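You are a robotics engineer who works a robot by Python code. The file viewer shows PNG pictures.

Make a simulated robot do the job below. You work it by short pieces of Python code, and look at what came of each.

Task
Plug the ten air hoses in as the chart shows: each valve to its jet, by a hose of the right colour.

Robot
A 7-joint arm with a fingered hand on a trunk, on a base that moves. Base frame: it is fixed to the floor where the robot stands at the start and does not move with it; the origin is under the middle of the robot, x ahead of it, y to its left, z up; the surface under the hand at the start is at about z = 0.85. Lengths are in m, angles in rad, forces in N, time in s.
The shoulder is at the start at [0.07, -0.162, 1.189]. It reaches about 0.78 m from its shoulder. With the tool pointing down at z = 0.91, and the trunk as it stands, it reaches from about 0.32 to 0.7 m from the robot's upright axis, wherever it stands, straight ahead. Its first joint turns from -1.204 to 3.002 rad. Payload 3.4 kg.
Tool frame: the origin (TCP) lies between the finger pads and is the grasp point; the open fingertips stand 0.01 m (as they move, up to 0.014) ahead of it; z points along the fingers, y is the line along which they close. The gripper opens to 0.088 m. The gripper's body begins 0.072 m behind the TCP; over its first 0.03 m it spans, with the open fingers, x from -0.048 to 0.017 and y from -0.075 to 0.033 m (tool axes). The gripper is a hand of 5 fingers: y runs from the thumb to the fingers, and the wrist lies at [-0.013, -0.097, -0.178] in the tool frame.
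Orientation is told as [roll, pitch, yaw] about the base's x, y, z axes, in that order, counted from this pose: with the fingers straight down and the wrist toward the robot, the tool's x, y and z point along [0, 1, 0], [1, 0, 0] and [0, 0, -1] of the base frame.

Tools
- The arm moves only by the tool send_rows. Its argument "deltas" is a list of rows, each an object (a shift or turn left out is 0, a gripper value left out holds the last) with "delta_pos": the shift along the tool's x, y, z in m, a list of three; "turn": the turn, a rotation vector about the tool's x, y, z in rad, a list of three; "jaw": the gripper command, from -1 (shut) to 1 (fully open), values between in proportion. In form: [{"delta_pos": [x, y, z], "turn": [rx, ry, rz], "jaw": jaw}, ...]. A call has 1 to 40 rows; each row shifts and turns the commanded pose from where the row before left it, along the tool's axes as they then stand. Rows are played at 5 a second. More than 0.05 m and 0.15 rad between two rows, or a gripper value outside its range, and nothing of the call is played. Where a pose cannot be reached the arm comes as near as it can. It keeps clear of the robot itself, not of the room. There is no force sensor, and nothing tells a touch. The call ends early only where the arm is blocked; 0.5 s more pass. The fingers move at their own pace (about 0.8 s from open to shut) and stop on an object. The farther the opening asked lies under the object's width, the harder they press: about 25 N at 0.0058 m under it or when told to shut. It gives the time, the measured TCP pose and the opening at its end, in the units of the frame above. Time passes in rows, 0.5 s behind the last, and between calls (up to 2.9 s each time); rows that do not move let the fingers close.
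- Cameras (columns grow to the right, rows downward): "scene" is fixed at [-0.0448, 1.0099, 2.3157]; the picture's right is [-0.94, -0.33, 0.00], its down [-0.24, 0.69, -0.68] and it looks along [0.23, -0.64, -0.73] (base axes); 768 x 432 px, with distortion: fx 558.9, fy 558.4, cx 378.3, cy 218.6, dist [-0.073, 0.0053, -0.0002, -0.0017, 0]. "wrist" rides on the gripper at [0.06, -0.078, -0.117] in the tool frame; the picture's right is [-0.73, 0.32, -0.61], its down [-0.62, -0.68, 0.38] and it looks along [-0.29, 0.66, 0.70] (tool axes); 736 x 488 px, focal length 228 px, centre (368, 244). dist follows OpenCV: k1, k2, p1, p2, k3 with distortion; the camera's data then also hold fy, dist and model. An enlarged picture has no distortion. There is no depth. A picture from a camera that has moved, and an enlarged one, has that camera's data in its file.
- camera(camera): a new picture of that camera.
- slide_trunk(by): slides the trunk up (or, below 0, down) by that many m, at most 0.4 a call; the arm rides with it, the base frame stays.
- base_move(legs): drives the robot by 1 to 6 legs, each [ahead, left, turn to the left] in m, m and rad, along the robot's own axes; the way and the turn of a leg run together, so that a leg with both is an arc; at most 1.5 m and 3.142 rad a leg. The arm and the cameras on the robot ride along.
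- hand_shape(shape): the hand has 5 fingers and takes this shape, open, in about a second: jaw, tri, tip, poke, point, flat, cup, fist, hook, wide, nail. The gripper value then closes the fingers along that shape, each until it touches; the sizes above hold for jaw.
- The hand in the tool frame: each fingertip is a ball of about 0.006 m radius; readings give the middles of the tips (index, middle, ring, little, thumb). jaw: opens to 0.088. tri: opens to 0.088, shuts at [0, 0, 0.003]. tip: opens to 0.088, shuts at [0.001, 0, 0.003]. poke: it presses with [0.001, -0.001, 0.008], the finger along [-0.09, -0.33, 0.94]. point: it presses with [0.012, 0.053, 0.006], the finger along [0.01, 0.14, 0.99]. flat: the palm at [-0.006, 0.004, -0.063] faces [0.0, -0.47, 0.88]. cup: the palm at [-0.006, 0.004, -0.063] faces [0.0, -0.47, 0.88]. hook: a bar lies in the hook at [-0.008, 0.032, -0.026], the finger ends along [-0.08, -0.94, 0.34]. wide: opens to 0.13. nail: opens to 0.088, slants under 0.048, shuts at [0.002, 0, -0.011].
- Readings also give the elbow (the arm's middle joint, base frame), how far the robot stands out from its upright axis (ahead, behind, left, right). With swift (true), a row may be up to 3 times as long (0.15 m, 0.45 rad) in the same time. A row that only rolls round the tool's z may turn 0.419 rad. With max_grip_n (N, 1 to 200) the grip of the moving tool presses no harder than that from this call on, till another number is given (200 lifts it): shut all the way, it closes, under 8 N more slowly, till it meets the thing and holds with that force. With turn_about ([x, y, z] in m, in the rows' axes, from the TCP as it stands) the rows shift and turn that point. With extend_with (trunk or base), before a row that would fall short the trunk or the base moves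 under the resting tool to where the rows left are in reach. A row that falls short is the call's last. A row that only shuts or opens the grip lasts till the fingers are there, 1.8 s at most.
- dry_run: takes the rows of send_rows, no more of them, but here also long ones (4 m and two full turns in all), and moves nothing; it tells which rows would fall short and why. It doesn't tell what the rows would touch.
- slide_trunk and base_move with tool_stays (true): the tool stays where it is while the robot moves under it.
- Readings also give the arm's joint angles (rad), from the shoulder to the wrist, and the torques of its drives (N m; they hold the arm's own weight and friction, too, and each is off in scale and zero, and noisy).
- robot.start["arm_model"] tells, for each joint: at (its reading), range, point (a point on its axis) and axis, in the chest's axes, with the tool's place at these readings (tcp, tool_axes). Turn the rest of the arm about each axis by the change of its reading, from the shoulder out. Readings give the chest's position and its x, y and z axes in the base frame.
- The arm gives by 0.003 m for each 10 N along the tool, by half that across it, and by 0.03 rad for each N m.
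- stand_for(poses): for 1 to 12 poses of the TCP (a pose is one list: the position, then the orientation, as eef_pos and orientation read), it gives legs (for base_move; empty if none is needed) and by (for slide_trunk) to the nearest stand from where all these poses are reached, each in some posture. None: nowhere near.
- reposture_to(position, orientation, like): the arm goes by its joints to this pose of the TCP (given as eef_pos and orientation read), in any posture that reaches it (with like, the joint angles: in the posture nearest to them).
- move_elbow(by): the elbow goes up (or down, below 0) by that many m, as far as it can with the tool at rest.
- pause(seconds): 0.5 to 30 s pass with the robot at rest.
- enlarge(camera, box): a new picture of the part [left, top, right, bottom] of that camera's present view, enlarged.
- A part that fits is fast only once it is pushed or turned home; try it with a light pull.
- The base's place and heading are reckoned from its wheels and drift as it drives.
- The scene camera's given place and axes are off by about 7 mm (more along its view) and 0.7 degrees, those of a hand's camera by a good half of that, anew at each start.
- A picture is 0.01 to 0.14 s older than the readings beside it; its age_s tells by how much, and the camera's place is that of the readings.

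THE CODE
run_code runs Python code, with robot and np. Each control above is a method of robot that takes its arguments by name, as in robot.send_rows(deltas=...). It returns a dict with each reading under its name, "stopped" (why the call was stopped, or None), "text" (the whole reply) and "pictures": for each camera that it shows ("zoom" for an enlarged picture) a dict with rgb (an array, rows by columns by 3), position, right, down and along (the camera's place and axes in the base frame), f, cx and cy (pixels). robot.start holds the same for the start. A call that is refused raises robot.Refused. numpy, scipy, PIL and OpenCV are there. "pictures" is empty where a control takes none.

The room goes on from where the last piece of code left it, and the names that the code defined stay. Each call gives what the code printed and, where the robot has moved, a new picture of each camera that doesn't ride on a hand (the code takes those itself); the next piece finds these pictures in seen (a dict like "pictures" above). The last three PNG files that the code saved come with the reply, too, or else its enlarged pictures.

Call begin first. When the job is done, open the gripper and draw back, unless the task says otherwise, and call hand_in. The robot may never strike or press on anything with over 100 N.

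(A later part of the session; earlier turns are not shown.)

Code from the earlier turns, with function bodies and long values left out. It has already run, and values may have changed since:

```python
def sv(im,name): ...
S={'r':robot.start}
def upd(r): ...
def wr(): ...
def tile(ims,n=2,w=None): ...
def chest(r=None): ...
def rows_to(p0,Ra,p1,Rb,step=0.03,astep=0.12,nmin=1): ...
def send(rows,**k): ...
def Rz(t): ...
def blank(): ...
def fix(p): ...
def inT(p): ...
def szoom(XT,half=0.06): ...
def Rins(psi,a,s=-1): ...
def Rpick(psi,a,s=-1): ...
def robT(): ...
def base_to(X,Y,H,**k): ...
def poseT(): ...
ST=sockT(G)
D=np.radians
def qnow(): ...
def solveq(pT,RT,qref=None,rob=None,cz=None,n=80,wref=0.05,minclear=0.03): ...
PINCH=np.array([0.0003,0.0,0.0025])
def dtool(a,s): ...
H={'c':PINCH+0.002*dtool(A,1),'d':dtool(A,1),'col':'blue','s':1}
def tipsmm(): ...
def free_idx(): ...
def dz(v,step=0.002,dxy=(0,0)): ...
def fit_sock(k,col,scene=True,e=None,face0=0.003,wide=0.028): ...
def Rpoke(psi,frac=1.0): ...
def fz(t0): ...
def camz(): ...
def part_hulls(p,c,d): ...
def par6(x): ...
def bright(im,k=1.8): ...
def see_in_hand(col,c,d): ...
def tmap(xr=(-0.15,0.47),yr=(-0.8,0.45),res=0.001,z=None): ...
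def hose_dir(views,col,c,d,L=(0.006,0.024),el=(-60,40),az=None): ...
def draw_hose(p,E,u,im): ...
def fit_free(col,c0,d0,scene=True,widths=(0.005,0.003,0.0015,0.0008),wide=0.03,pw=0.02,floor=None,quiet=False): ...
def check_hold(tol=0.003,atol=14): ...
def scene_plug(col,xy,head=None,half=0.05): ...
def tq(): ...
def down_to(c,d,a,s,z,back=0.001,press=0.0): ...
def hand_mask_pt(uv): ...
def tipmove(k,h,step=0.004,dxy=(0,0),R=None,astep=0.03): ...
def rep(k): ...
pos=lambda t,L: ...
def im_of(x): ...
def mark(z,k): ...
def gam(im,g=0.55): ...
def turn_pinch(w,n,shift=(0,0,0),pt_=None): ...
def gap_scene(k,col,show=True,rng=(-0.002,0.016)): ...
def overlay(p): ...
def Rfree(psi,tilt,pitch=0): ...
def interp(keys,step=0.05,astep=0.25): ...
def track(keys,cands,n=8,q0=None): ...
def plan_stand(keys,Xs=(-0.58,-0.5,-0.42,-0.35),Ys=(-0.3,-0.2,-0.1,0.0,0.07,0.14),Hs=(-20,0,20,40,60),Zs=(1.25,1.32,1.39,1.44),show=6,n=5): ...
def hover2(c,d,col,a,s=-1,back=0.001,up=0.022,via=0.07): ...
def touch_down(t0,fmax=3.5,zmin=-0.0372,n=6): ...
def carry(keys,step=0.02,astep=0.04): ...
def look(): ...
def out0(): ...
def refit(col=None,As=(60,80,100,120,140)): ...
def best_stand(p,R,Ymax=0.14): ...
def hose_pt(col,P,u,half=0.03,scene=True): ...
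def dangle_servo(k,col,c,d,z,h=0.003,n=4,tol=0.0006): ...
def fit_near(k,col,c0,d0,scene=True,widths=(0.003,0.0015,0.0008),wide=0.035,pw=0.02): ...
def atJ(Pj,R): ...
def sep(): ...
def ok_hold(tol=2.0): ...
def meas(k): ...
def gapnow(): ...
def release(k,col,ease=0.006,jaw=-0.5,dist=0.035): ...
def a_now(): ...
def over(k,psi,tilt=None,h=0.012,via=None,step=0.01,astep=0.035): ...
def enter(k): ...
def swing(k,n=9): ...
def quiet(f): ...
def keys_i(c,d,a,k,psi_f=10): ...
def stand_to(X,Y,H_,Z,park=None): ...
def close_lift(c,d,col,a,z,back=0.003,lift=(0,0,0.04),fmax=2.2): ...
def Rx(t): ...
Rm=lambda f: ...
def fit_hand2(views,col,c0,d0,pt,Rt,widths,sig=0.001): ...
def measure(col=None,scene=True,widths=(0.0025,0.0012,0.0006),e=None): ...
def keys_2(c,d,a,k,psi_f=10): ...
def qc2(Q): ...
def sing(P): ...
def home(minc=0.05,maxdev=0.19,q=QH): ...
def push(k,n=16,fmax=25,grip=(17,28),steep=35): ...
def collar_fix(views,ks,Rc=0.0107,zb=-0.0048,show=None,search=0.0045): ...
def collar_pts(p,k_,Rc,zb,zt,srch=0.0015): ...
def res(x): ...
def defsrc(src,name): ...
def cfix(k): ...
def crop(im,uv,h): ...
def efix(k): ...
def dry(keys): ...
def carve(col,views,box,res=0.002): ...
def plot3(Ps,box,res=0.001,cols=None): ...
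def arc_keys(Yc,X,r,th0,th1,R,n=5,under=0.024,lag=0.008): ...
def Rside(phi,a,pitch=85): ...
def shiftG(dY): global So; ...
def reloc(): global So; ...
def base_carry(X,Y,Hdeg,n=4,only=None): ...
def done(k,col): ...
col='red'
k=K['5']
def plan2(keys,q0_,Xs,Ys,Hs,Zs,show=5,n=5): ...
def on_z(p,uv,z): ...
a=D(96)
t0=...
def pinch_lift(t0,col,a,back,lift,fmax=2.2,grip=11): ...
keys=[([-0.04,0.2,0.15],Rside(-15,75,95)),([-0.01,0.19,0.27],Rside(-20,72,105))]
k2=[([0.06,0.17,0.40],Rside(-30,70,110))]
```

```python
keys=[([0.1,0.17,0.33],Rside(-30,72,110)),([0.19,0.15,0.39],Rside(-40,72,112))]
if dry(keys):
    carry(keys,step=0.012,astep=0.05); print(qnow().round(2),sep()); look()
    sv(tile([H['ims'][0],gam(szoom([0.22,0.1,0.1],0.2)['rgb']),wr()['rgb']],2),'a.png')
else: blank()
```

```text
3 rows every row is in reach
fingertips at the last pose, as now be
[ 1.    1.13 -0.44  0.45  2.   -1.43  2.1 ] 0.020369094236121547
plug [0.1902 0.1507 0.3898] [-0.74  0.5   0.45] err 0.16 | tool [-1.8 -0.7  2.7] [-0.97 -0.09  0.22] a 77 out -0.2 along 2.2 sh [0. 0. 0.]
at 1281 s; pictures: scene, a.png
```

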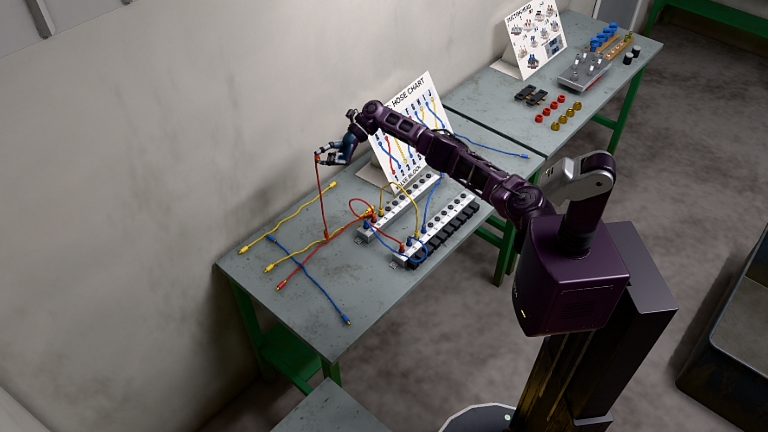

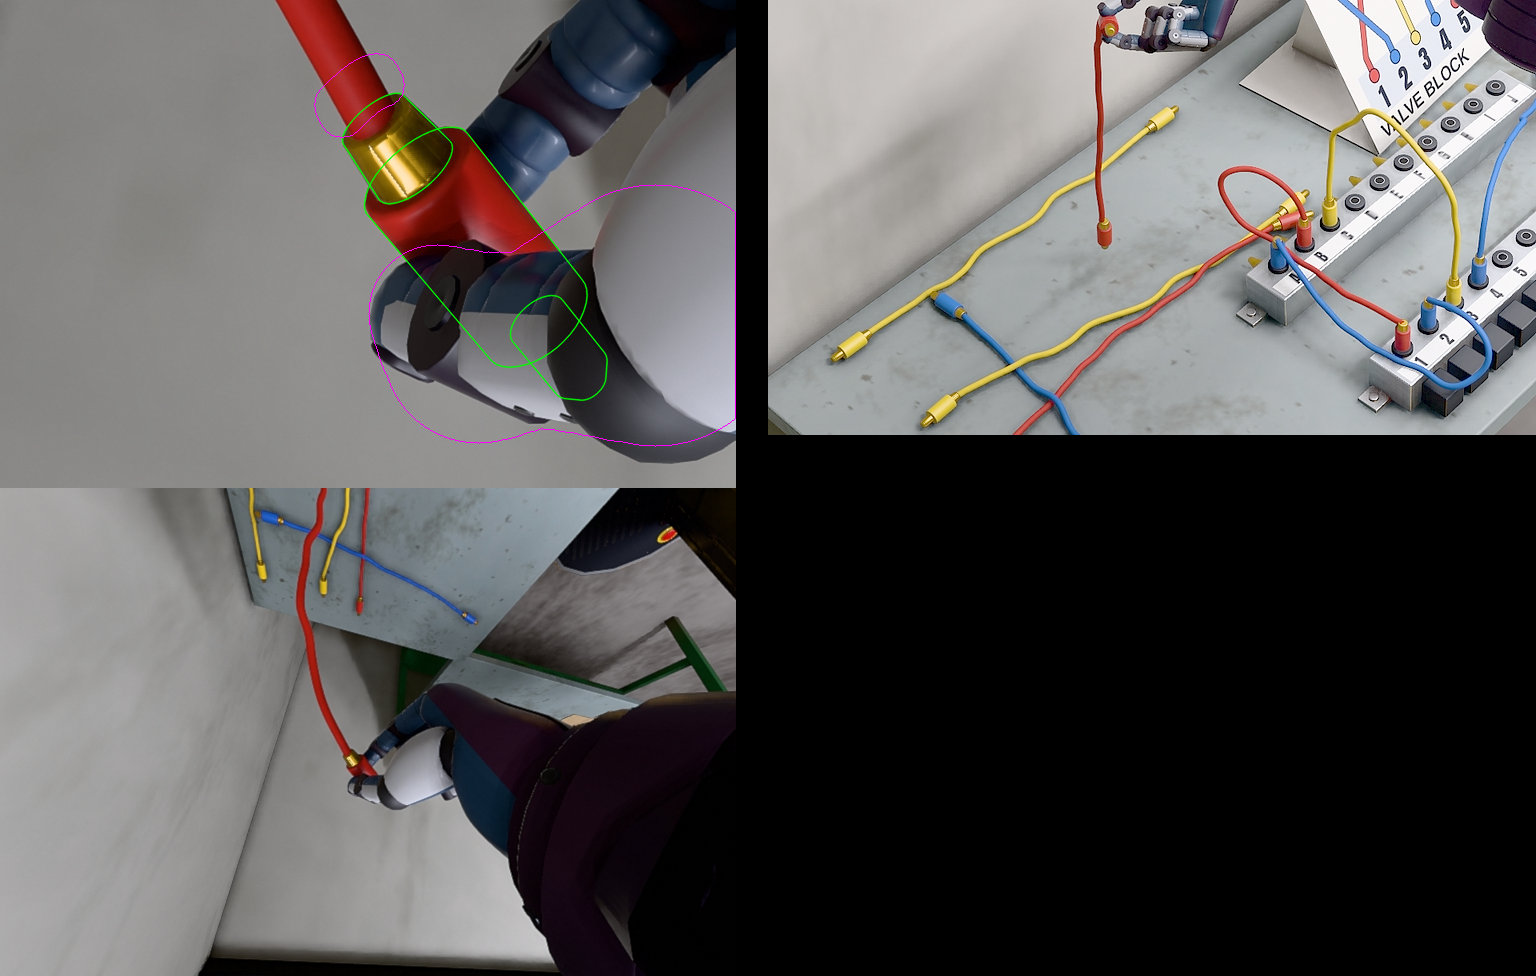

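```python
s_=szoom([0.22,0.1,0.1],0.2)
def on_x(p,uv,v,ax=0):
    r=p['along']+p['right']*(uv[0]-p['cx'])/p['f']+p['down']*(uv[1]-p['cy'])/p['f']; return p['position']+r*(v-p['position'][ax])/r[ax]
print(s_['position'].round(2))
for X_ in (0.23,0.245,0.26): print(on_x(s_,(337,247),X_).round(3), on_x(s_,(331,60),X_).round(3))
keys=[([0.1,0.2,0.48],Rside(-45,72,108)),([0.03,0.17,0.58],Rside(-45,72,105))]
dry(keys); blank()
```

```text
[-0.74  0.91  1.4 ]
[0.23  0.153 0.096] [0.23  0.132 0.311]
[0.245 0.141 0.076] [0.245 0.12  0.294]
[0.26  0.13  0.056] [0.26  0.108 0.278]
4 rows every row is in reach
fingertips at the last pose, as now be
at 1284 s; pictures: scene, n.png
```

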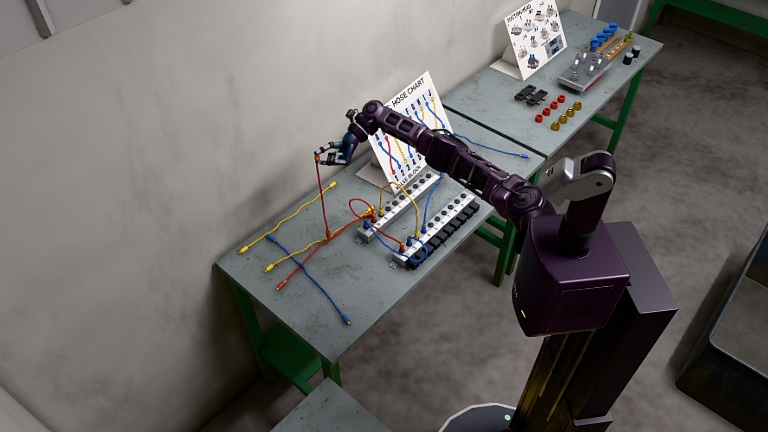

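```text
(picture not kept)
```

```python
carry(keys,step=0.012,astep=0.04); print(qnow().round(2),sep(),chest()[0].round(3))
kC=[([0.05,-0.4,0.58],Rside(-70,72,105)),([0.08,-0.48,0.36],Rside(-70,70,105)),([0.04,-0.38,0.22],Rside(-65,55,100)),([-0.02,-0.23,0.09],Rside(-60,42)),([-0.005,-0.24,0.08],Rside(-56,40,0)),(ST[k]+[0,0,0.035],Rins(D(-33),D(38))),(ST[k]+[0,0,0.01],Rins(D(-33),D(33)))]
st,Q=plan2(kC,qnow(),(-0.62,-0.55,-0.48),(-0.35,-0.28,-0.2,-0.12),(0,10,20,30),(1.37,1.44),show=8)
sv(tile([gam(szoom([0.1,0.1,0.3],0.25)['rgb']),wr()['rgb']],2),'a.png')
```

```text
[ 0.71  2.   -0.57  1.76  2.5  -0.8   2.75] 0.021517202420389132 [-0.2   0.22  1.42]
[-0.48 -0.12] 10 1.37 score 16.21 worst 11.92 [ 0.32  1.89 -0.01  1.63  2.51 -1.01  2.75] [ 0.07  0.45 -0.66  1.75 -0.29 -0.98  1.85]
[-0.48 -0.2 ] 10 1.44 score 16.22 worst 13.10 [ 0.24  1.88 -0.07  1.98  2.34 -0.64  2.94] [ 0.13  0.15 -0.68  1.31 -0.57 -0.81  1.97]
[-0.62 -0.28] 30 1.44 score 16.28 worst 12.87 [ 0.22  1.9  -0.16  1.65  2.31 -0.64  2.95] [ 0.51  0.17 -0.55  0.71 -0.49 -0.64  2.16]
[-0.62 -0.28] 30 1.37 score 16.91 worst 12.80 [ 0.11  1.99  0.04  1.51  2.4  -0.79  2.95] [ 0.46  0.34 -0.63  1.17 -0.24 -0.95  2.01]
[-0.55 -0.28] 20 1.44 score 24.08 worst 20.00 [ 0.04  2.03 -0.02  1.91  2.39 -0.45  3.  ] [ 0.41  0.09 -0.75  0.94 -0.52 -0.8   2.18]
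[-0.62 -0.12] 30 1.37 score 24.23 worst 20.00 [ 0.3   1.88 -0.1   1.02  2.51 -1.23  2.54] [ 0.11  0.55 -0.24  1.42 -0.06 -0.79  1.73]
[-0.55 -0.2 ] 20 1.37 score 25.19 worst 20.00 [ 0.25  1.95 -0.01  1.62  2.45 -0.87  2.87] [ 0.26  0.39 -0.67  1.51 -0.27 -1.02  1.95]
[-0.48 -0.12] 10 1.44 score 25.36 worst 20.00 [ 0.59  1.81 -0.39  1.76  2.43 -0.88  2.7 ] [ 0.05  0.32 -0.6   1.43 -0.44 -0.73  1.9 ]
at 1295 s; pictures: scene, a.png
```

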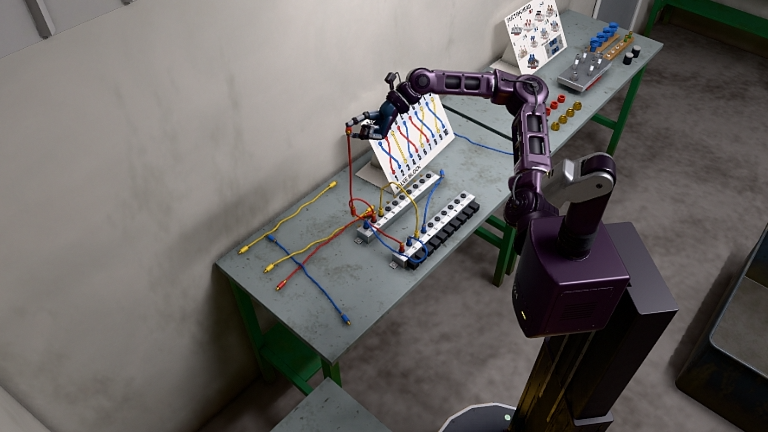

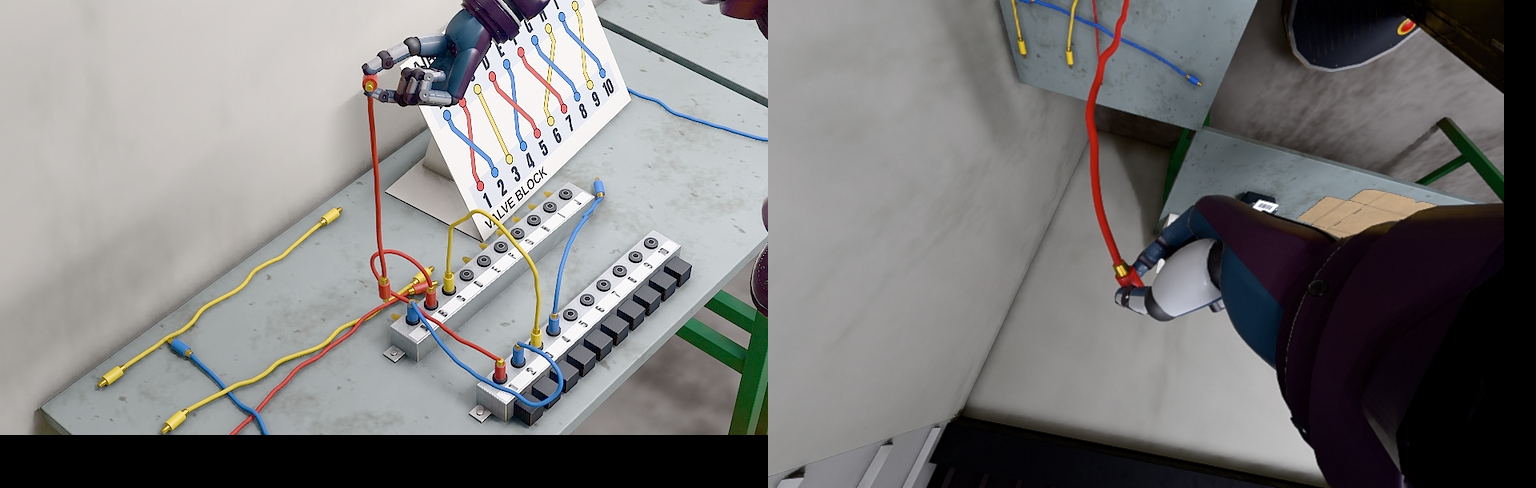

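```python
base_carry(-0.48,-0.27,25,n=4); upd(robot.pause(seconds=2.0)); print(sep(),qnow().round(2))
keys=[([0.12,-0.49,0.47],Rside(-70,72,107)),([0.12,-0.49,0.36],Rside(-70,72,107))]
dry(keys+kC[2:])
sv(tile([gam(szoom([0.1,-0.48,0.25],0.28)['rgb']),overlay(inT(fix(wr())))],2),'a.png')
```

```text
base [-0.474 -0.262  0.431] tool [ 0.11  -0.471  0.581] aim [ 0.113 -0.472] None
0.021517202420389132 [ 0.71  2.   -0.57  1.76  2.5  -0.8   2.75]
13 rows would fall short: row 4, 5, 6, 7, 8, 9, 10, 11, 12, 13 (row 4: joint 3, 5 at its end (1 is at the shoulder); short by 0.062 m and 0.122 rad; another posture of the arm reaches the last pose; with extend_with the robot looks for a place from which the rows are in reach)
fingertips at the last pose, as now bent (base frame): [[0.239, -0.274, 0.904], [0.203, -0.282, 0.943], [0.189, -0.289, 0.941], [0.18, -0.294, 0.939], [0.227, -0.255, 0.904]]
at 1305 s; pictures: scene, a.png
```

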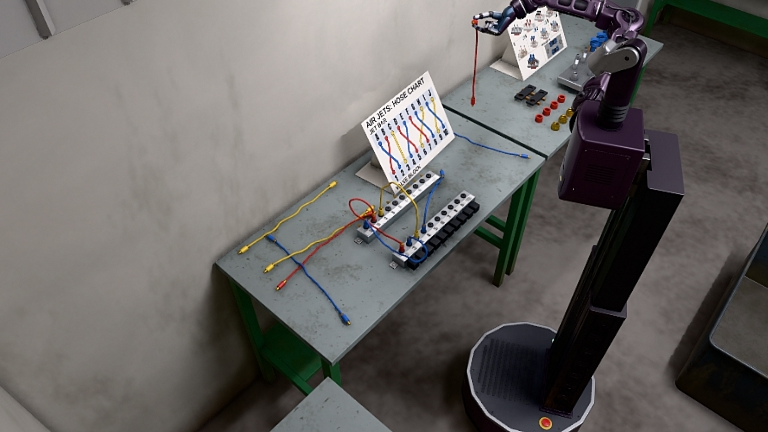

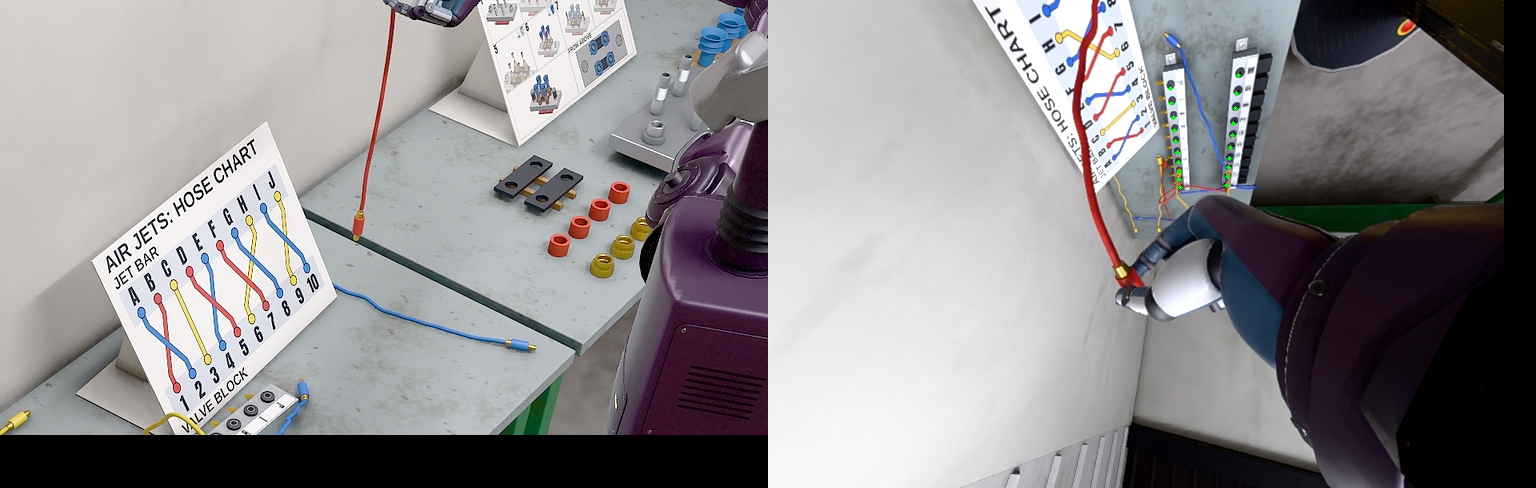

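```python
print(S['r']['elbow'])
r=upd(robot.move_elbow(by=-0.3)); print(r['stopped'],qnow().round(2),S['r']['elbow'],sep(),poseT()[0].round(3))
dry(keys+kC[2:]); blank()
```

```text
[-0.2263, -0.6271, 1.5225]
None [ 1.25  1.79 -0.83  1.77  2.13 -1.02  3.01] [-0.2077, -0.6423, 1.4579] 0.021517202420389132 [ 0.11  -0.469  0.581]
13 rows would fall short: row 4, 5, 6, 7, 8, 9, 10, 11, 12, 13 (row 4: joint 3, 5 at its end (1 is at the shoulder); short by 0.062 m and 0.122 rad; another posture of the arm reaches the last pose; with extend_with the robot looks for a place from which the rows are in reach)
fingertips at the last pose, as now bent (base frame): [[0.24, -0.273, 0.904], [0.203, -0.282, 0.944], [0.19, -0.289, 0.941], [0.18, -0.294, 0.939], [0.227, -0.255, 0.904]]
at 1310 s; pictures: scene, n.png
```

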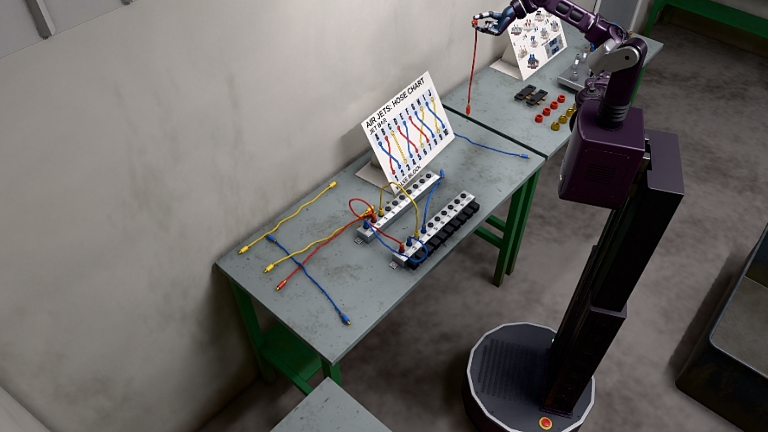

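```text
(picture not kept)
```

```python
def dryq(keys):
    pt,Rt=poseT(); rows=[]
    for p_,R_ in keys:
        p_=np.array(p_,float); R_=Rt if R_ is None else R_; rows+=rows_to(pt,Rt,p_,R_,0.08,0.3); pt,Rt=p_,R_
    t=robot.dry_run(deltas=rows[:40])['text']; return 'every row is in reach' in t, t.split('\n')[0][:150]
for P1 in ([0.12,-0.49,0.47],[0.16,-0.52,0.45],[0.17,-0.42,0.45],[0.1,-0.58,0.45],[0.05,-0.4,0.45]):
    for ph,pi_ in ((-70,88),(-50,90),(-90,90)):
        ks=[(P1,Rside(ph,72,pi_)),([0.12,-0.49,0.34],Rside(-70,72,95))]
        print(P1,ph,dryq(ks+kC[2:]))
print(solveq(np.array([0.12,-0.49,0.45]),Rside(-70,72,95),qref=np.array([1.0,1.0,-0.9,1.5,2.2,-0.9,2.2]),wref=0.5))
blank()
```

```text
[0.12, -0.49, 0.47] -70 (False, 'would fall short: row 7, 8, 9, 10, 11, 12, 13, 14, 15, 16, 17, 18 (row 7: joint 3, 5 at its end (1 is at the shoulder); short by 0.051 m and 0.122 rad')
[0.12, -0.49, 0.47] -50 (False, 'would fall short: row 7, 8, 9, 10, 11, 12, 13, 14, 15, 16, 17, 18 (row 7: joint 3, 5 at its end (1 is at the shoulder); short by 0.051 m and 0.122 rad')
[0.12, -0.49, 0.47] -90 (False, 'would fall short: row 7, 8, 9, 10, 11, 12, 13, 14, 15, 16, 17, 18 (row 7: joint 3, 5 at its end (1 is at the shoulder); short by 0.051 m and 0.122 rad')
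[0.16, -0.52, 0.45] -70 (False, 'would fall short: row 7, 8, 9, 10, 11, 12, 13, 14, 15, 16, 17, 18 (row 7: joint 3, 5 at its end (1 is at the shoulder); short by 0.051 m and 0.122 rad')
[0.16, -0.52, 0.45] -50 (False, 'would fall short: row 7, 8, 9, 10, 11, 12, 13, 14, 15, 16, 17, 18 (row 7: joint 3, 5 at its end (1 is at the shoulder); short by 0.051 m and 0.122 rad')
[0.16, -0.52, 0.45] -90 (False, 'would fall short: row 7, 8, 9, 10, 11, 12, 13, 14, 15, 16, 17, 18 (row 7: joint 3, 5 at its end (1 is at the shoulder); short by 0.051 m and 0.122 rad')
[0.17, -0.42, 0.45] -70 (False, 'would fall short: row 7, 8, 9, 10, 11, 12, 13, 14, 15, 16, 17, 18 (row 7: joint 3, 5 at its end (1 is at the shoulder); short by 0.051 m and 0.122 rad')
[0.17, -0.42, 0.45] -50 (False, 'would fall short: row 7, 8, 9, 10, 11, 12, 13, 14, 15, 16, 17, 18 (row 7: joint 3, 5 at its end (1 is at the shoulder); short by 0.051 m and 0.122 rad')
[0.17, -0.42, 0.45] -90 (False, 'would fall short: row 7, 8, 9, 10, 11, 12, 13, 14, 15, 16, 17, 18 (row 7: joint 3, 5 at its end (1 is at the shoulder); short by 0.051 m and 0.122 rad')
[0.1, -0.58, 0.45] -70 (False, 'would fall short: row 8, 9, 10, 11, 12, 13, 14, 15, 16, 17, 18, 19 (row 8: joint 3, 5 at its end (1 is at the shoulder); short by 0.052 m and 0.122 ra')
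[0.1, -0.58, 0.45] -50 (False, 'would fall short: row 8, 9, 10, 11, 12, 13, 14, 15, 16, 17, 18, 19 (row 8: joint 3, 5 at its end (1 is at the shoulder); short by 0.052 m and 0.122 ra')
[0.1, -0.58, 0.45] -90 (False, 'would fall short: row 8, 9, 10, 11, 12, 13, 14, 15, 16, 17, 18, 19 (row 8: joint 3, 5 at its end (1 is at the shoulder); short by 0.052 m and 0.122 ra')
[0.05, -0.4, 0.45] -70 (False, 'would fall short: row 7, 8, 9, 10, 11, 12, 13, 14, 15, 16, 17, 18 (row 7: joint 3, 5 at its end (1 is at the shoulder); short by 0.051 m and 0.122 rad')
[0.05, -0.4, 0.45] -50 (False, 'would fall short: row 7, 8, 9, 10, 11, 12, 13, 14, 15, 16, 17, 18 (row 7: joint 3, 5 at its end (1 is at the shoulder); short by 0.051 m and 0.122 rad')
[0.05, -0.4, 0.45] -90 (False, 'would fall short: row 2, 7, 8, 9, 10, 11, 12, 13, 14, 15, 16, 17, 18 (row 2: joint 2, 4, 5 at its end (1 is at the shoulder); short by 0.005 m and 0.0')
(array([ 0.6181,  1.9887, -0.9299,  1.863 ,  2.5914, -0.4058,  2.3256]), 1.4710847781998613)
at 1315 s; pictures: scene, n.png
```

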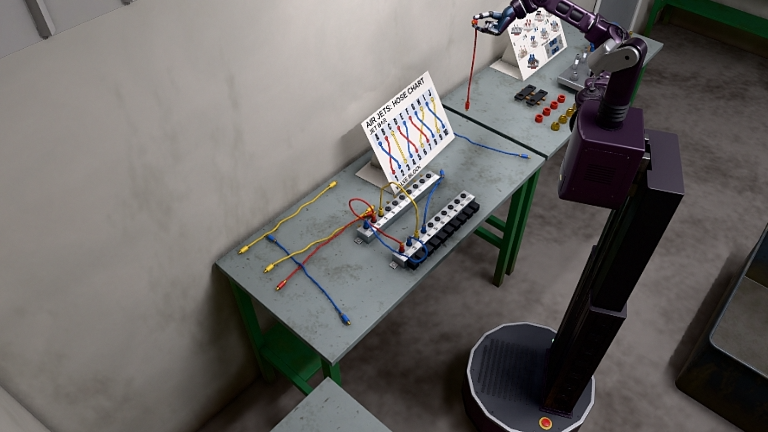

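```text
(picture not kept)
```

```python
def as_from(stand,keys):
    "keys as they would lie relative to the robot if it stood at stand (X,Y,Hdeg)"
    x,y,h=robT(); M=Rz(h-D(stand[2])); return [(np.array([x,y,0])+M@(np.array(p_,float)-[stand[0],stand[1],0]),M@R_) for p_,R_ in keys]
base_keys=[([0.12,-0.49,0.45],Rside(-70,72,95)),([0.12,-0.49,0.34],Rside(-70,72,95))]+kC[2:]
for stn in [(-0.55,-0.27,25),(-0.62,-0.27,25),(-0.55,-0.27,10),(-0.55,-0.2,0),(-0.62,-0.3,10),(-0.55,-0.35,20),(-0.5,-0.27,0),(-0.6,-0.2,0)]:
    print(stn,dryq(as_from(stn,base_keys)))
blank()
```

```text
(-0.55, -0.27, 25) (True, 'every row is in reach')
(-0.62, -0.27, 25) (True, 'every row is in reach')
(-0.55, -0.27, 10) (True, 'every row is in reach')
(-0.55, -0.2, 0) (True, 'every row is in reach')
(-0.62, -0.3, 10) (False, 'would fall short: row 5, 6, 7, 8, 9, 10, 11, 12, 13, 14, 15, 16, 17, 18, 19, 20 (row 5: joint 1, 5 at its end (1 is at the shoulder); short by 0.053 m')
(-0.55, -0.35, 20) (False, 'would fall short: row 6, 7, 8, 9, 10, 11, 12, 13, 14, 15, 16, 17, 18, 19 (row 6: joint 1, 5 at its end (1 is at the shoulder); short by 0.03 m and 0.0')
(-0.5, -0.27, 0) (False, 'would fall short: row 6, 7, 8, 9, 10, 11, 12, 13, 14, 15, 16, 17, 18, 19, 20 (row 6: joint 1, 5 at its end (1 is at the shoulder); short by 0.028 m an')
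(-0.6, -0.2, 0) (True, 'every row is in reach')
at 1320 s; pictures: scene, n.png
```

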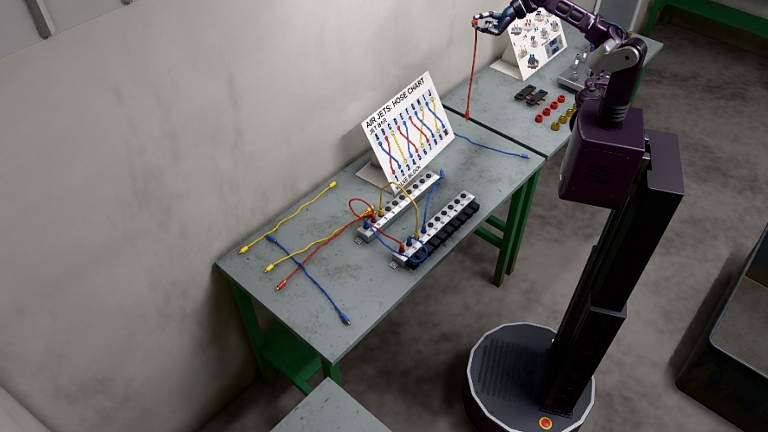

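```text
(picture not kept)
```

```python
carry([([0.12,-0.49,0.46],Rside(-70,72,95))],step=0.012,astep=0.03); print(qnow().round(2))
base_to(-0.55,-0.2,D(3),tool_stays=True); print(qnow().round(2),sep(),poseT()[0].round(3))
print(dryq(base_keys[1:]))
p=reloc()
sv(tile([gam(szoom([0.1,-0.48,0.15],0.22)['rgb']),overlay(inT(fix(wr())))],2),'a.png')
```

```text
[ 1.16  1.89 -1.2   1.87  2.09 -0.62  2.74]
base [-0.5534 -0.2008  0.0579] None
[ 1.35  1.04 -1.1   1.18  1.91 -1.    2.56] 0.021517202420389132 [ 0.123 -0.488  0.462]
(True, 'every row is in reach')
matches [10, 8, 10]
moved -2.8 -9.4 mm
localized ['6', '7', '8', '9', '10', 'F', 'G', 'H', 'I', 'J'] res 0.02 shift [-0.  -0.1  3.2] turn [-1.8 -2.1  0. ]
at 1340 s; pictures: scene, a.png
```

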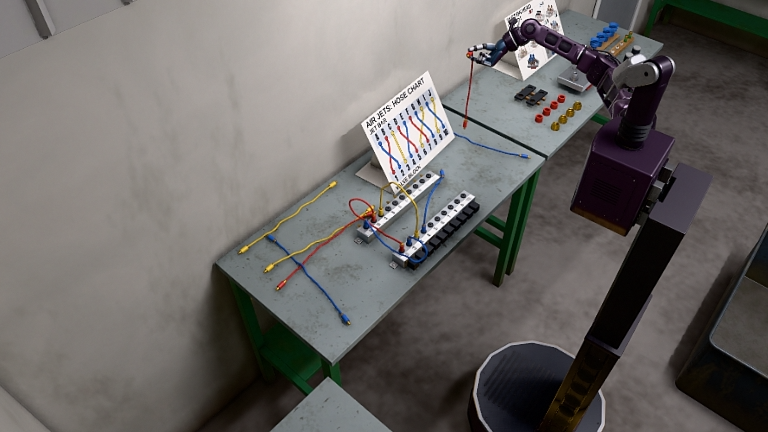

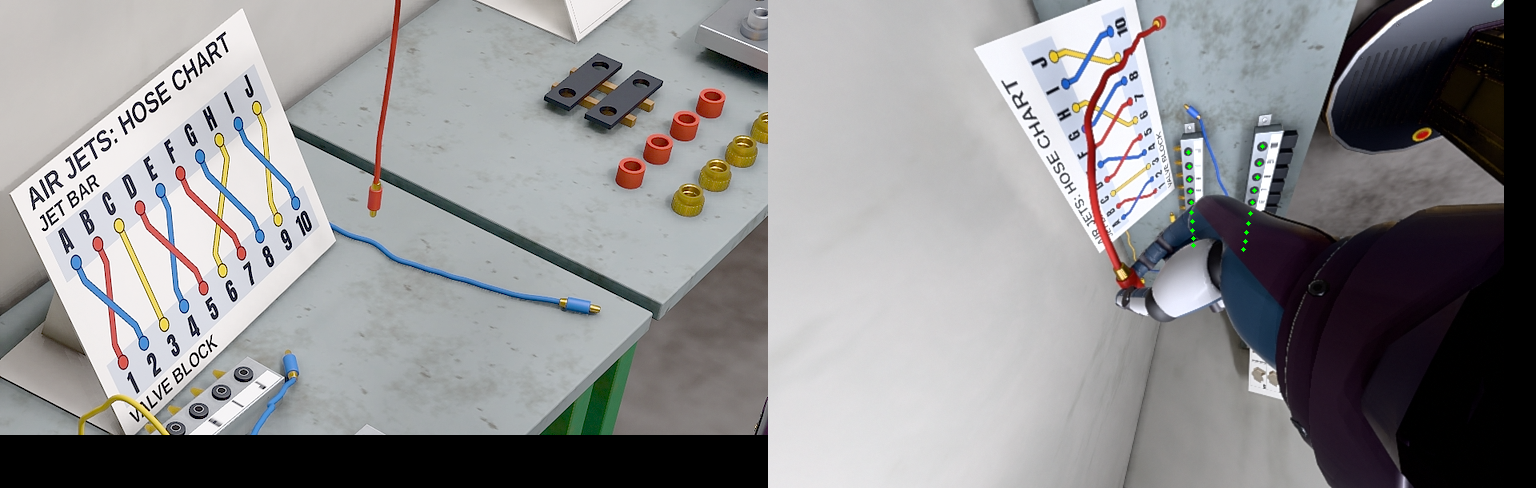

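```python
def tri(p1,uv1,p2,uv2):
    rs=[p['along']+p['right']*(uv[0]-p['cx'])/p['f']+p['down']*(uv[1]-p['cy'])/p['f'] for p,uv in ((p1,uv1),(p2,uv2))]
    t=np.linalg.lstsq(np.c_[rs[0],-rs[1]],p2['position']-p1['position'],rcond=None)[0]; A,B=p1['position']+rs[0]*t[0],p2['position']+rs[1]*t[1]; return (A+B)/2,np.linalg.norm(A-B)
print(tri(szoom([0.1,-0.48,0.15],0.22),(374,208),inT(fix(wr())),(392,22)))
keys=[([0.10,-0.47,0.34],Rside(-70,72,100)),([0.06,-0.40,0.27],Rside(-70,66,100)),([0.02,-0.33,0.18],Rside(-68,55,97))]
if dry(keys+kC[3:]):
    carry(keys,step=0.01,astep=0.03); print(qnow().round(2)); refit(As=(50,65,80))
sv(tile([gam(szoom([0.08,-0.42,0.05],0.16)['rgb']),wr()['rgb']],2),'a.png')
```

```text
(array([ 0.176 , -0.5821,  0.0706]), np.float64(0.0064068213314626985))
14 rows every row is in reach
fingertips at the last pose, as now be
[ 0.65  0.88 -1.03  1.36  2.09 -0.58  1.98]
plug [ 0.0169 -0.3276  0.1797] [-0.59  0.78  0.2 ] err 0.21 | tool [-3.1 -0.2  3.4] [-0.93 -0.08  0.35] a 69 out -0.4 along 3.5 sh [0. 0. 0.] 
(np.float64(-0.2), np.float64(3.7))
at 1356 s; pictures: scene, a.png
```

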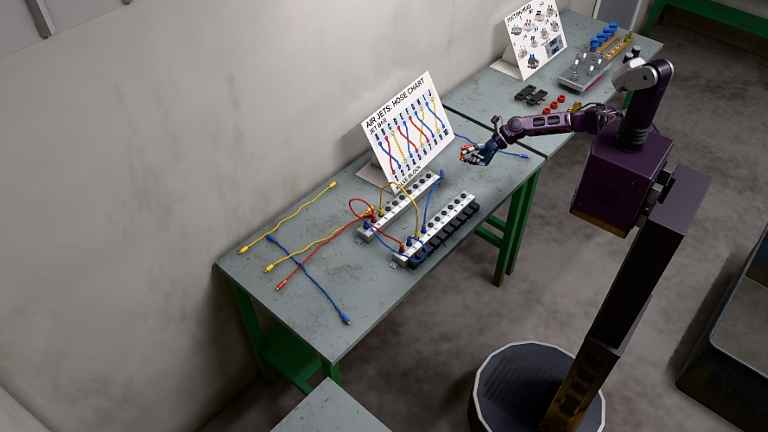

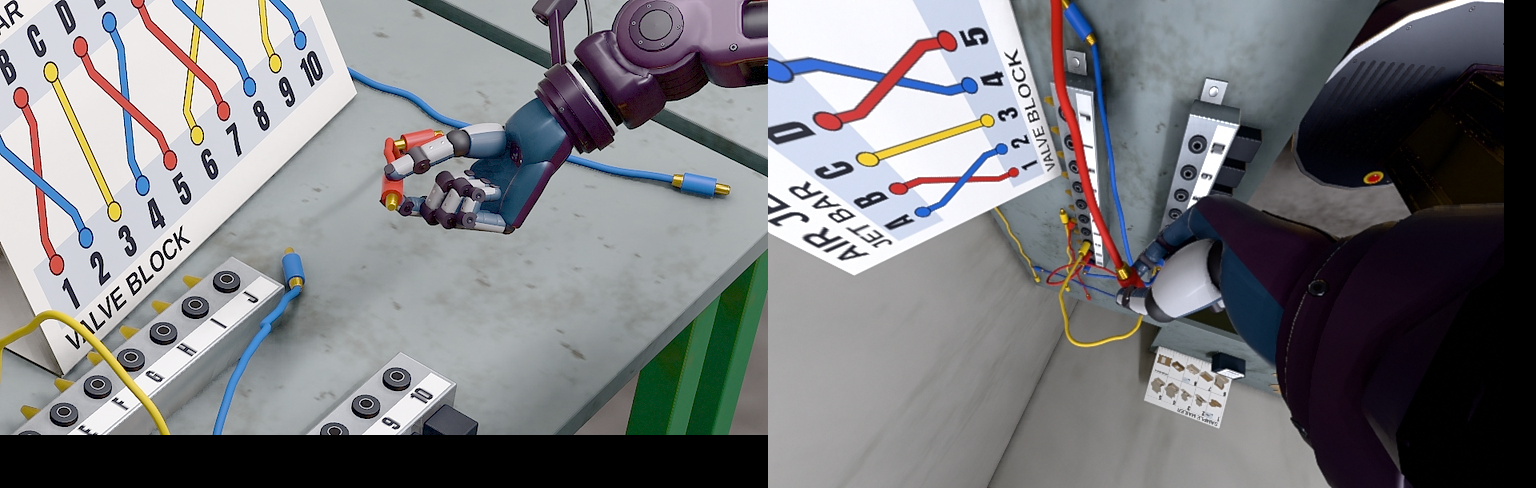

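```python
def set_a(target,over_=12,n=3):
    for i in range(n):
        da=a_now()-target
        if da<4: break
        turn_pinch([0,0,D(min(da,20)+over_*0.5)],6); look()
carry([([-0.02,-0.235,0.09],Rside(-62,42,90))],step=0.008,astep=0.04); refit(As=(40,55,70))
print('plug heading',np.degrees(np.arctan2(H['dw'][1],H['dw'][0])))
sv(tile([gam(szoom([0.08,-0.36,0.03],0.16)['rgb']),wr()['rgb']],2),'a.png')
```

```text
plug [-0.0206 -0.2334  0.0885] [-0.71  0.69  0.09] err 0.26 | tool [-2.7 -0.2  4.1] [-0.86 -0.1   0.5 ] a 60 out -0.1 along 3.4 sh [0. 0. 0.] 
(np.float64(0.1), np.float64(3.7))
plug heading 135.88876893791294
at 1367 s; pictures: scene, a.png
```

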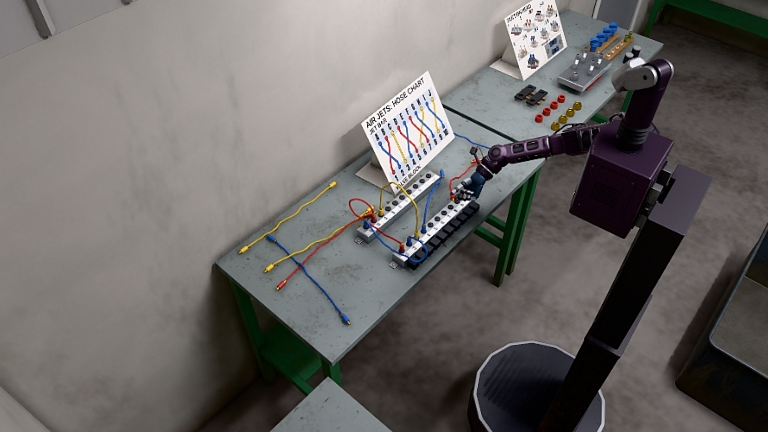

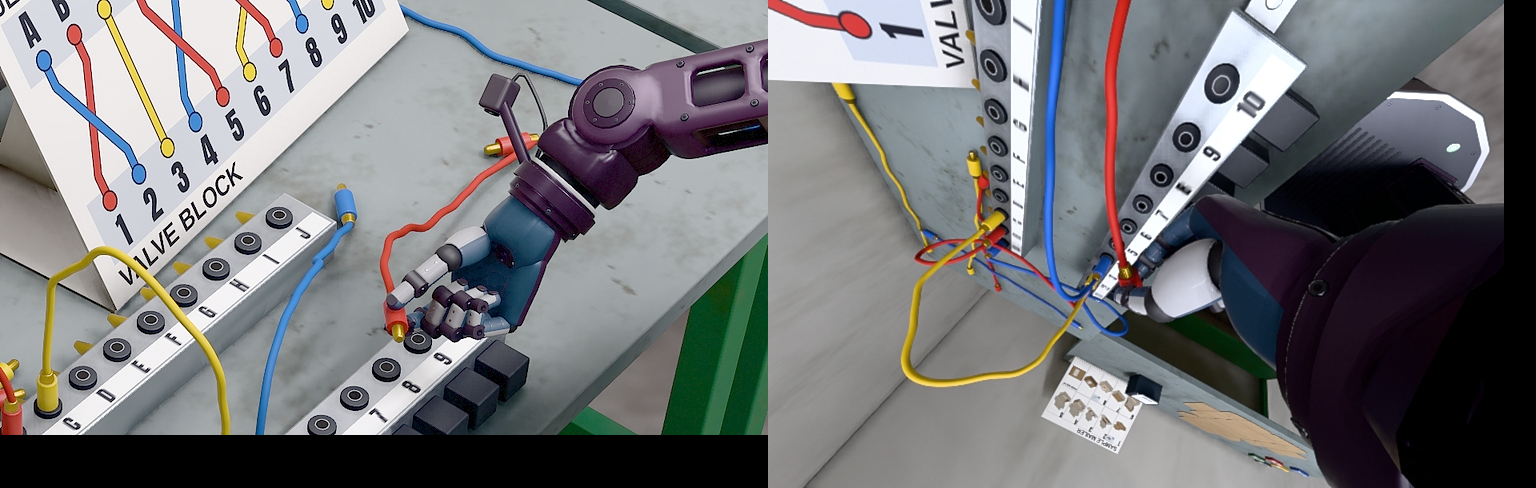

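```python
carry([([-0.025,-0.195,0.09],Rside(-56,38,90))],step=0.006,astep=0.03); look()
send([{'jaw':-1},{},{}],max_grip_n=5); send([{'jaw':-1}],max_grip_n=16); look()
print('plug heading',np.degrees(np.arctan2(H['dw'][1],H['dw'][0])),sep())
sv(tile([gam(szoom([0.08,-0.36,0.03],0.16)['rgb']),wr()['rgb']],2),'a.png')
```

```text
plug [-0.0256 -0.19    0.0907] [-0.72  0.69  0.07] err 0.21 | tool [-2.5 -0.7  4.4] [-0.77 -0.07  0.64] a 50 out -0.3 along 3.4 sh [0. 0. 0.] 
plug [-0.0253 -0.19    0.0911] [-0.63  0.77  0.07] err 0.25 | tool [-2.2 -0.9  4.4] [-0.69 -0.07  0.72] a 43 out -0.5 along 3.1 sh [0. 0. 0.] 
plug heading 129.32600151491192 0.021607868937033103
at 1377 s; pictures: scene, a.png
```

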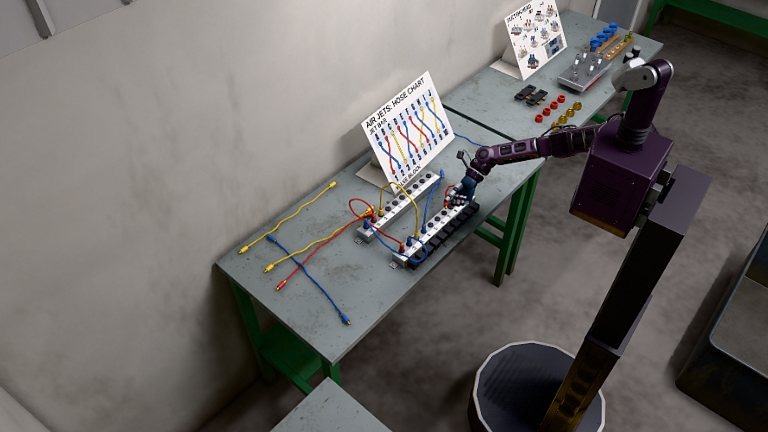

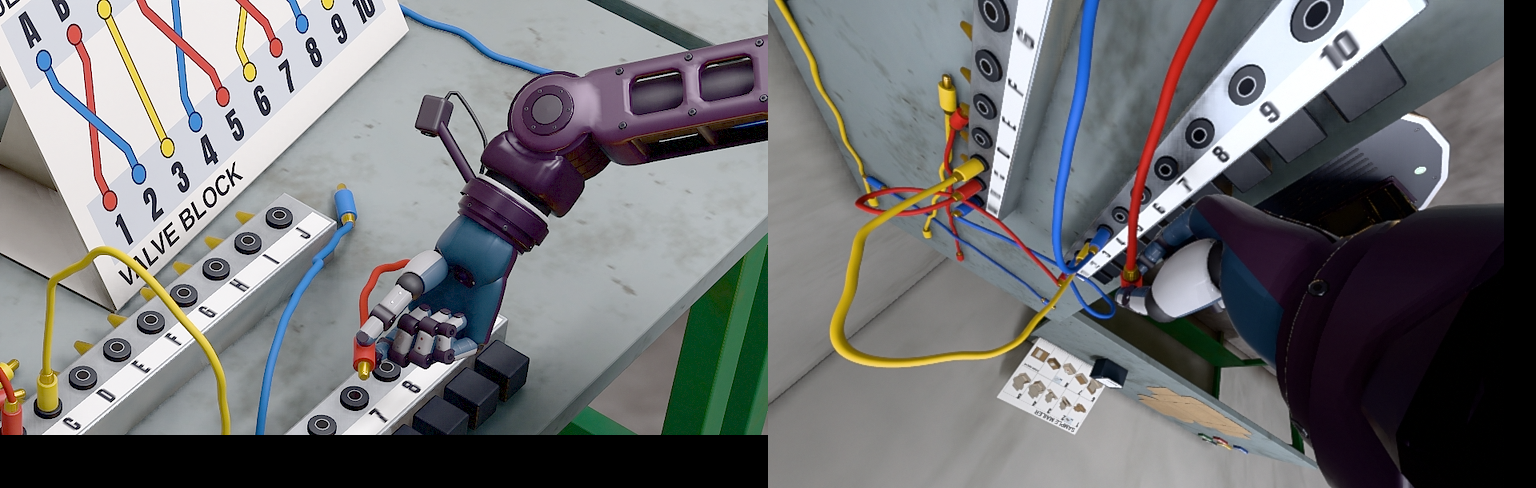

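```python
phi=-57; an_=41
carry([([-0.015,-0.21,0.08],Rside(phi,an_,45))],step=0.008,astep=0.05); look()
carry([([0.0,-0.22,0.065],Rside(phi,an_,3))],step=0.008,astep=0.05); refit(As=(10,25,40,55)); measure(); print(qnow().round(2))
sv(tile([gam(szoom([0.06,-0.33,0.04],0.16)['rgb']),H['ims'][0],wr()['rgb']],2),'a.png')
```

```text
plug [-0.0149 -0.2043  0.0757] [-0.38  0.7  -0.6 ] err 0.30 | tool [-2.5  0.7  7.3] [-0.6  -0.13  0.79] a 37 out 0.7 along 5.4 sh [0. 0. 0.] 
plug [ 0.0039 -0.2169  0.0589] [ 0.18  0.36 -0.92] err 0.33 | tool [-2.   1.5  8.3] [-0.35 -0.15  0.92] a 21 out -0.2 along 5.9 sh [0. 0. 0.] 
(np.float64(0.1), np.float64(3.8))
plug [ 0.0014 -0.2179  0.061 ] [ 0.19  0.34 -0.92] err 0.28 | tool [-1.5  0.7  7. ] [-0.35 -0.13  0.93] a 21 out -0.1 along 4.7 sh [ 1.8  1.3 -0.7] 
[ 0.6   0.34 -1.26  1.38 -0.24 -1.23  2.62]
at 1387 s; pictures: scene, a.png
```

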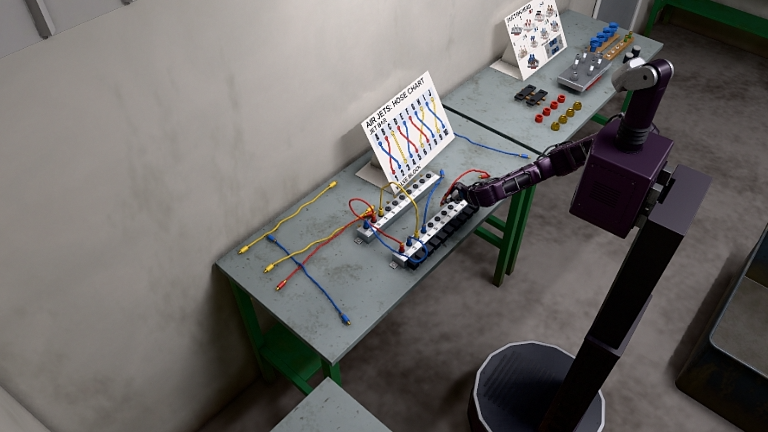

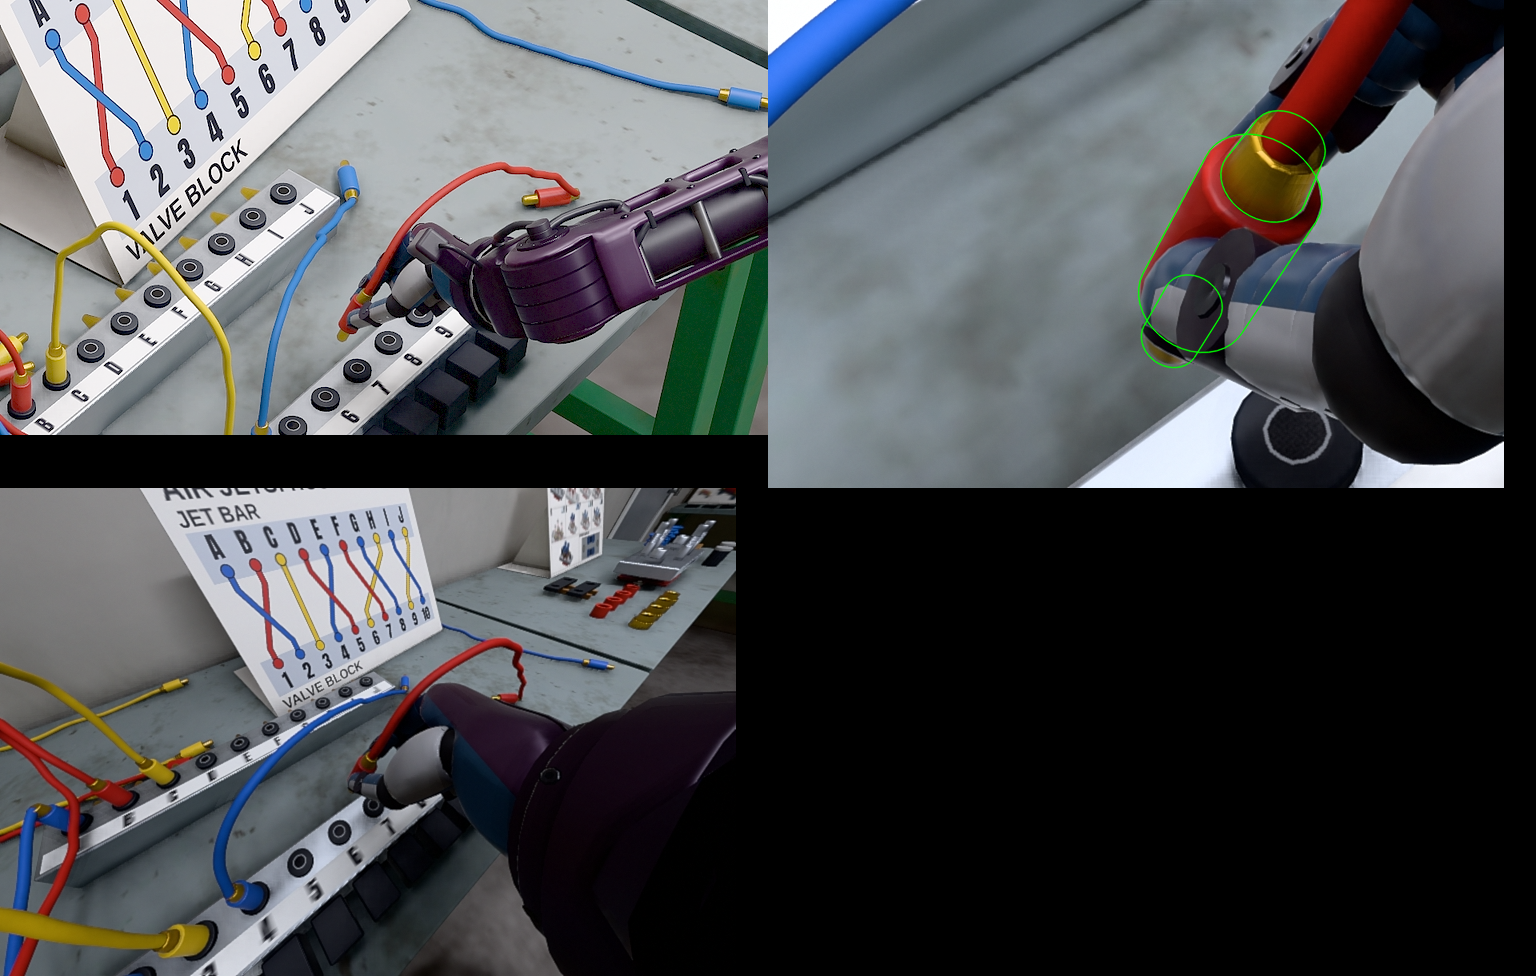

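```python
over(k,-36,33,step=0.006,astep=0.03); print(qnow().round(2))
sv(tile(H['ims']+[gam(szoom([0.05,-0.3,0.04],0.16)['rgb']),wr()['rgb']],2,700),'a.png')
```

```text
2 rows every row is in reach
fingertips at the last pose, as now be
plug [-0.0018 -0.1585  0.045 ] [-0.02  0.26 -0.96] err 0.32 | tool [-2.1  1.5  8.4] [-0.35 -0.17  0.92] a 21 out -0.2 along 6.0 sh [0. 0. 0.] 
(np.float64(0.1), np.float64(3.9))
plug [-0.0033 -0.159   0.0464] [ 0.01  0.24 -0.97] err 0.28 | tool [-1.7  1.   7.3] [-0.36 -0.13  0.92] a 21 out -0.1 along 5.0 sh [-0.1  0.  -0.2] e
   tip ball [-3.2 -2.9 25.5] tilt 13.8 gap 33.8 tips [[0.0, 11.6, 2.8], [1.2, -10.8, 1.9]]
[ 0.68  0.27 -1.36  1.28 -0.12 -1.05  2.31]
at 1391 s; pictures: scene, a.png
```

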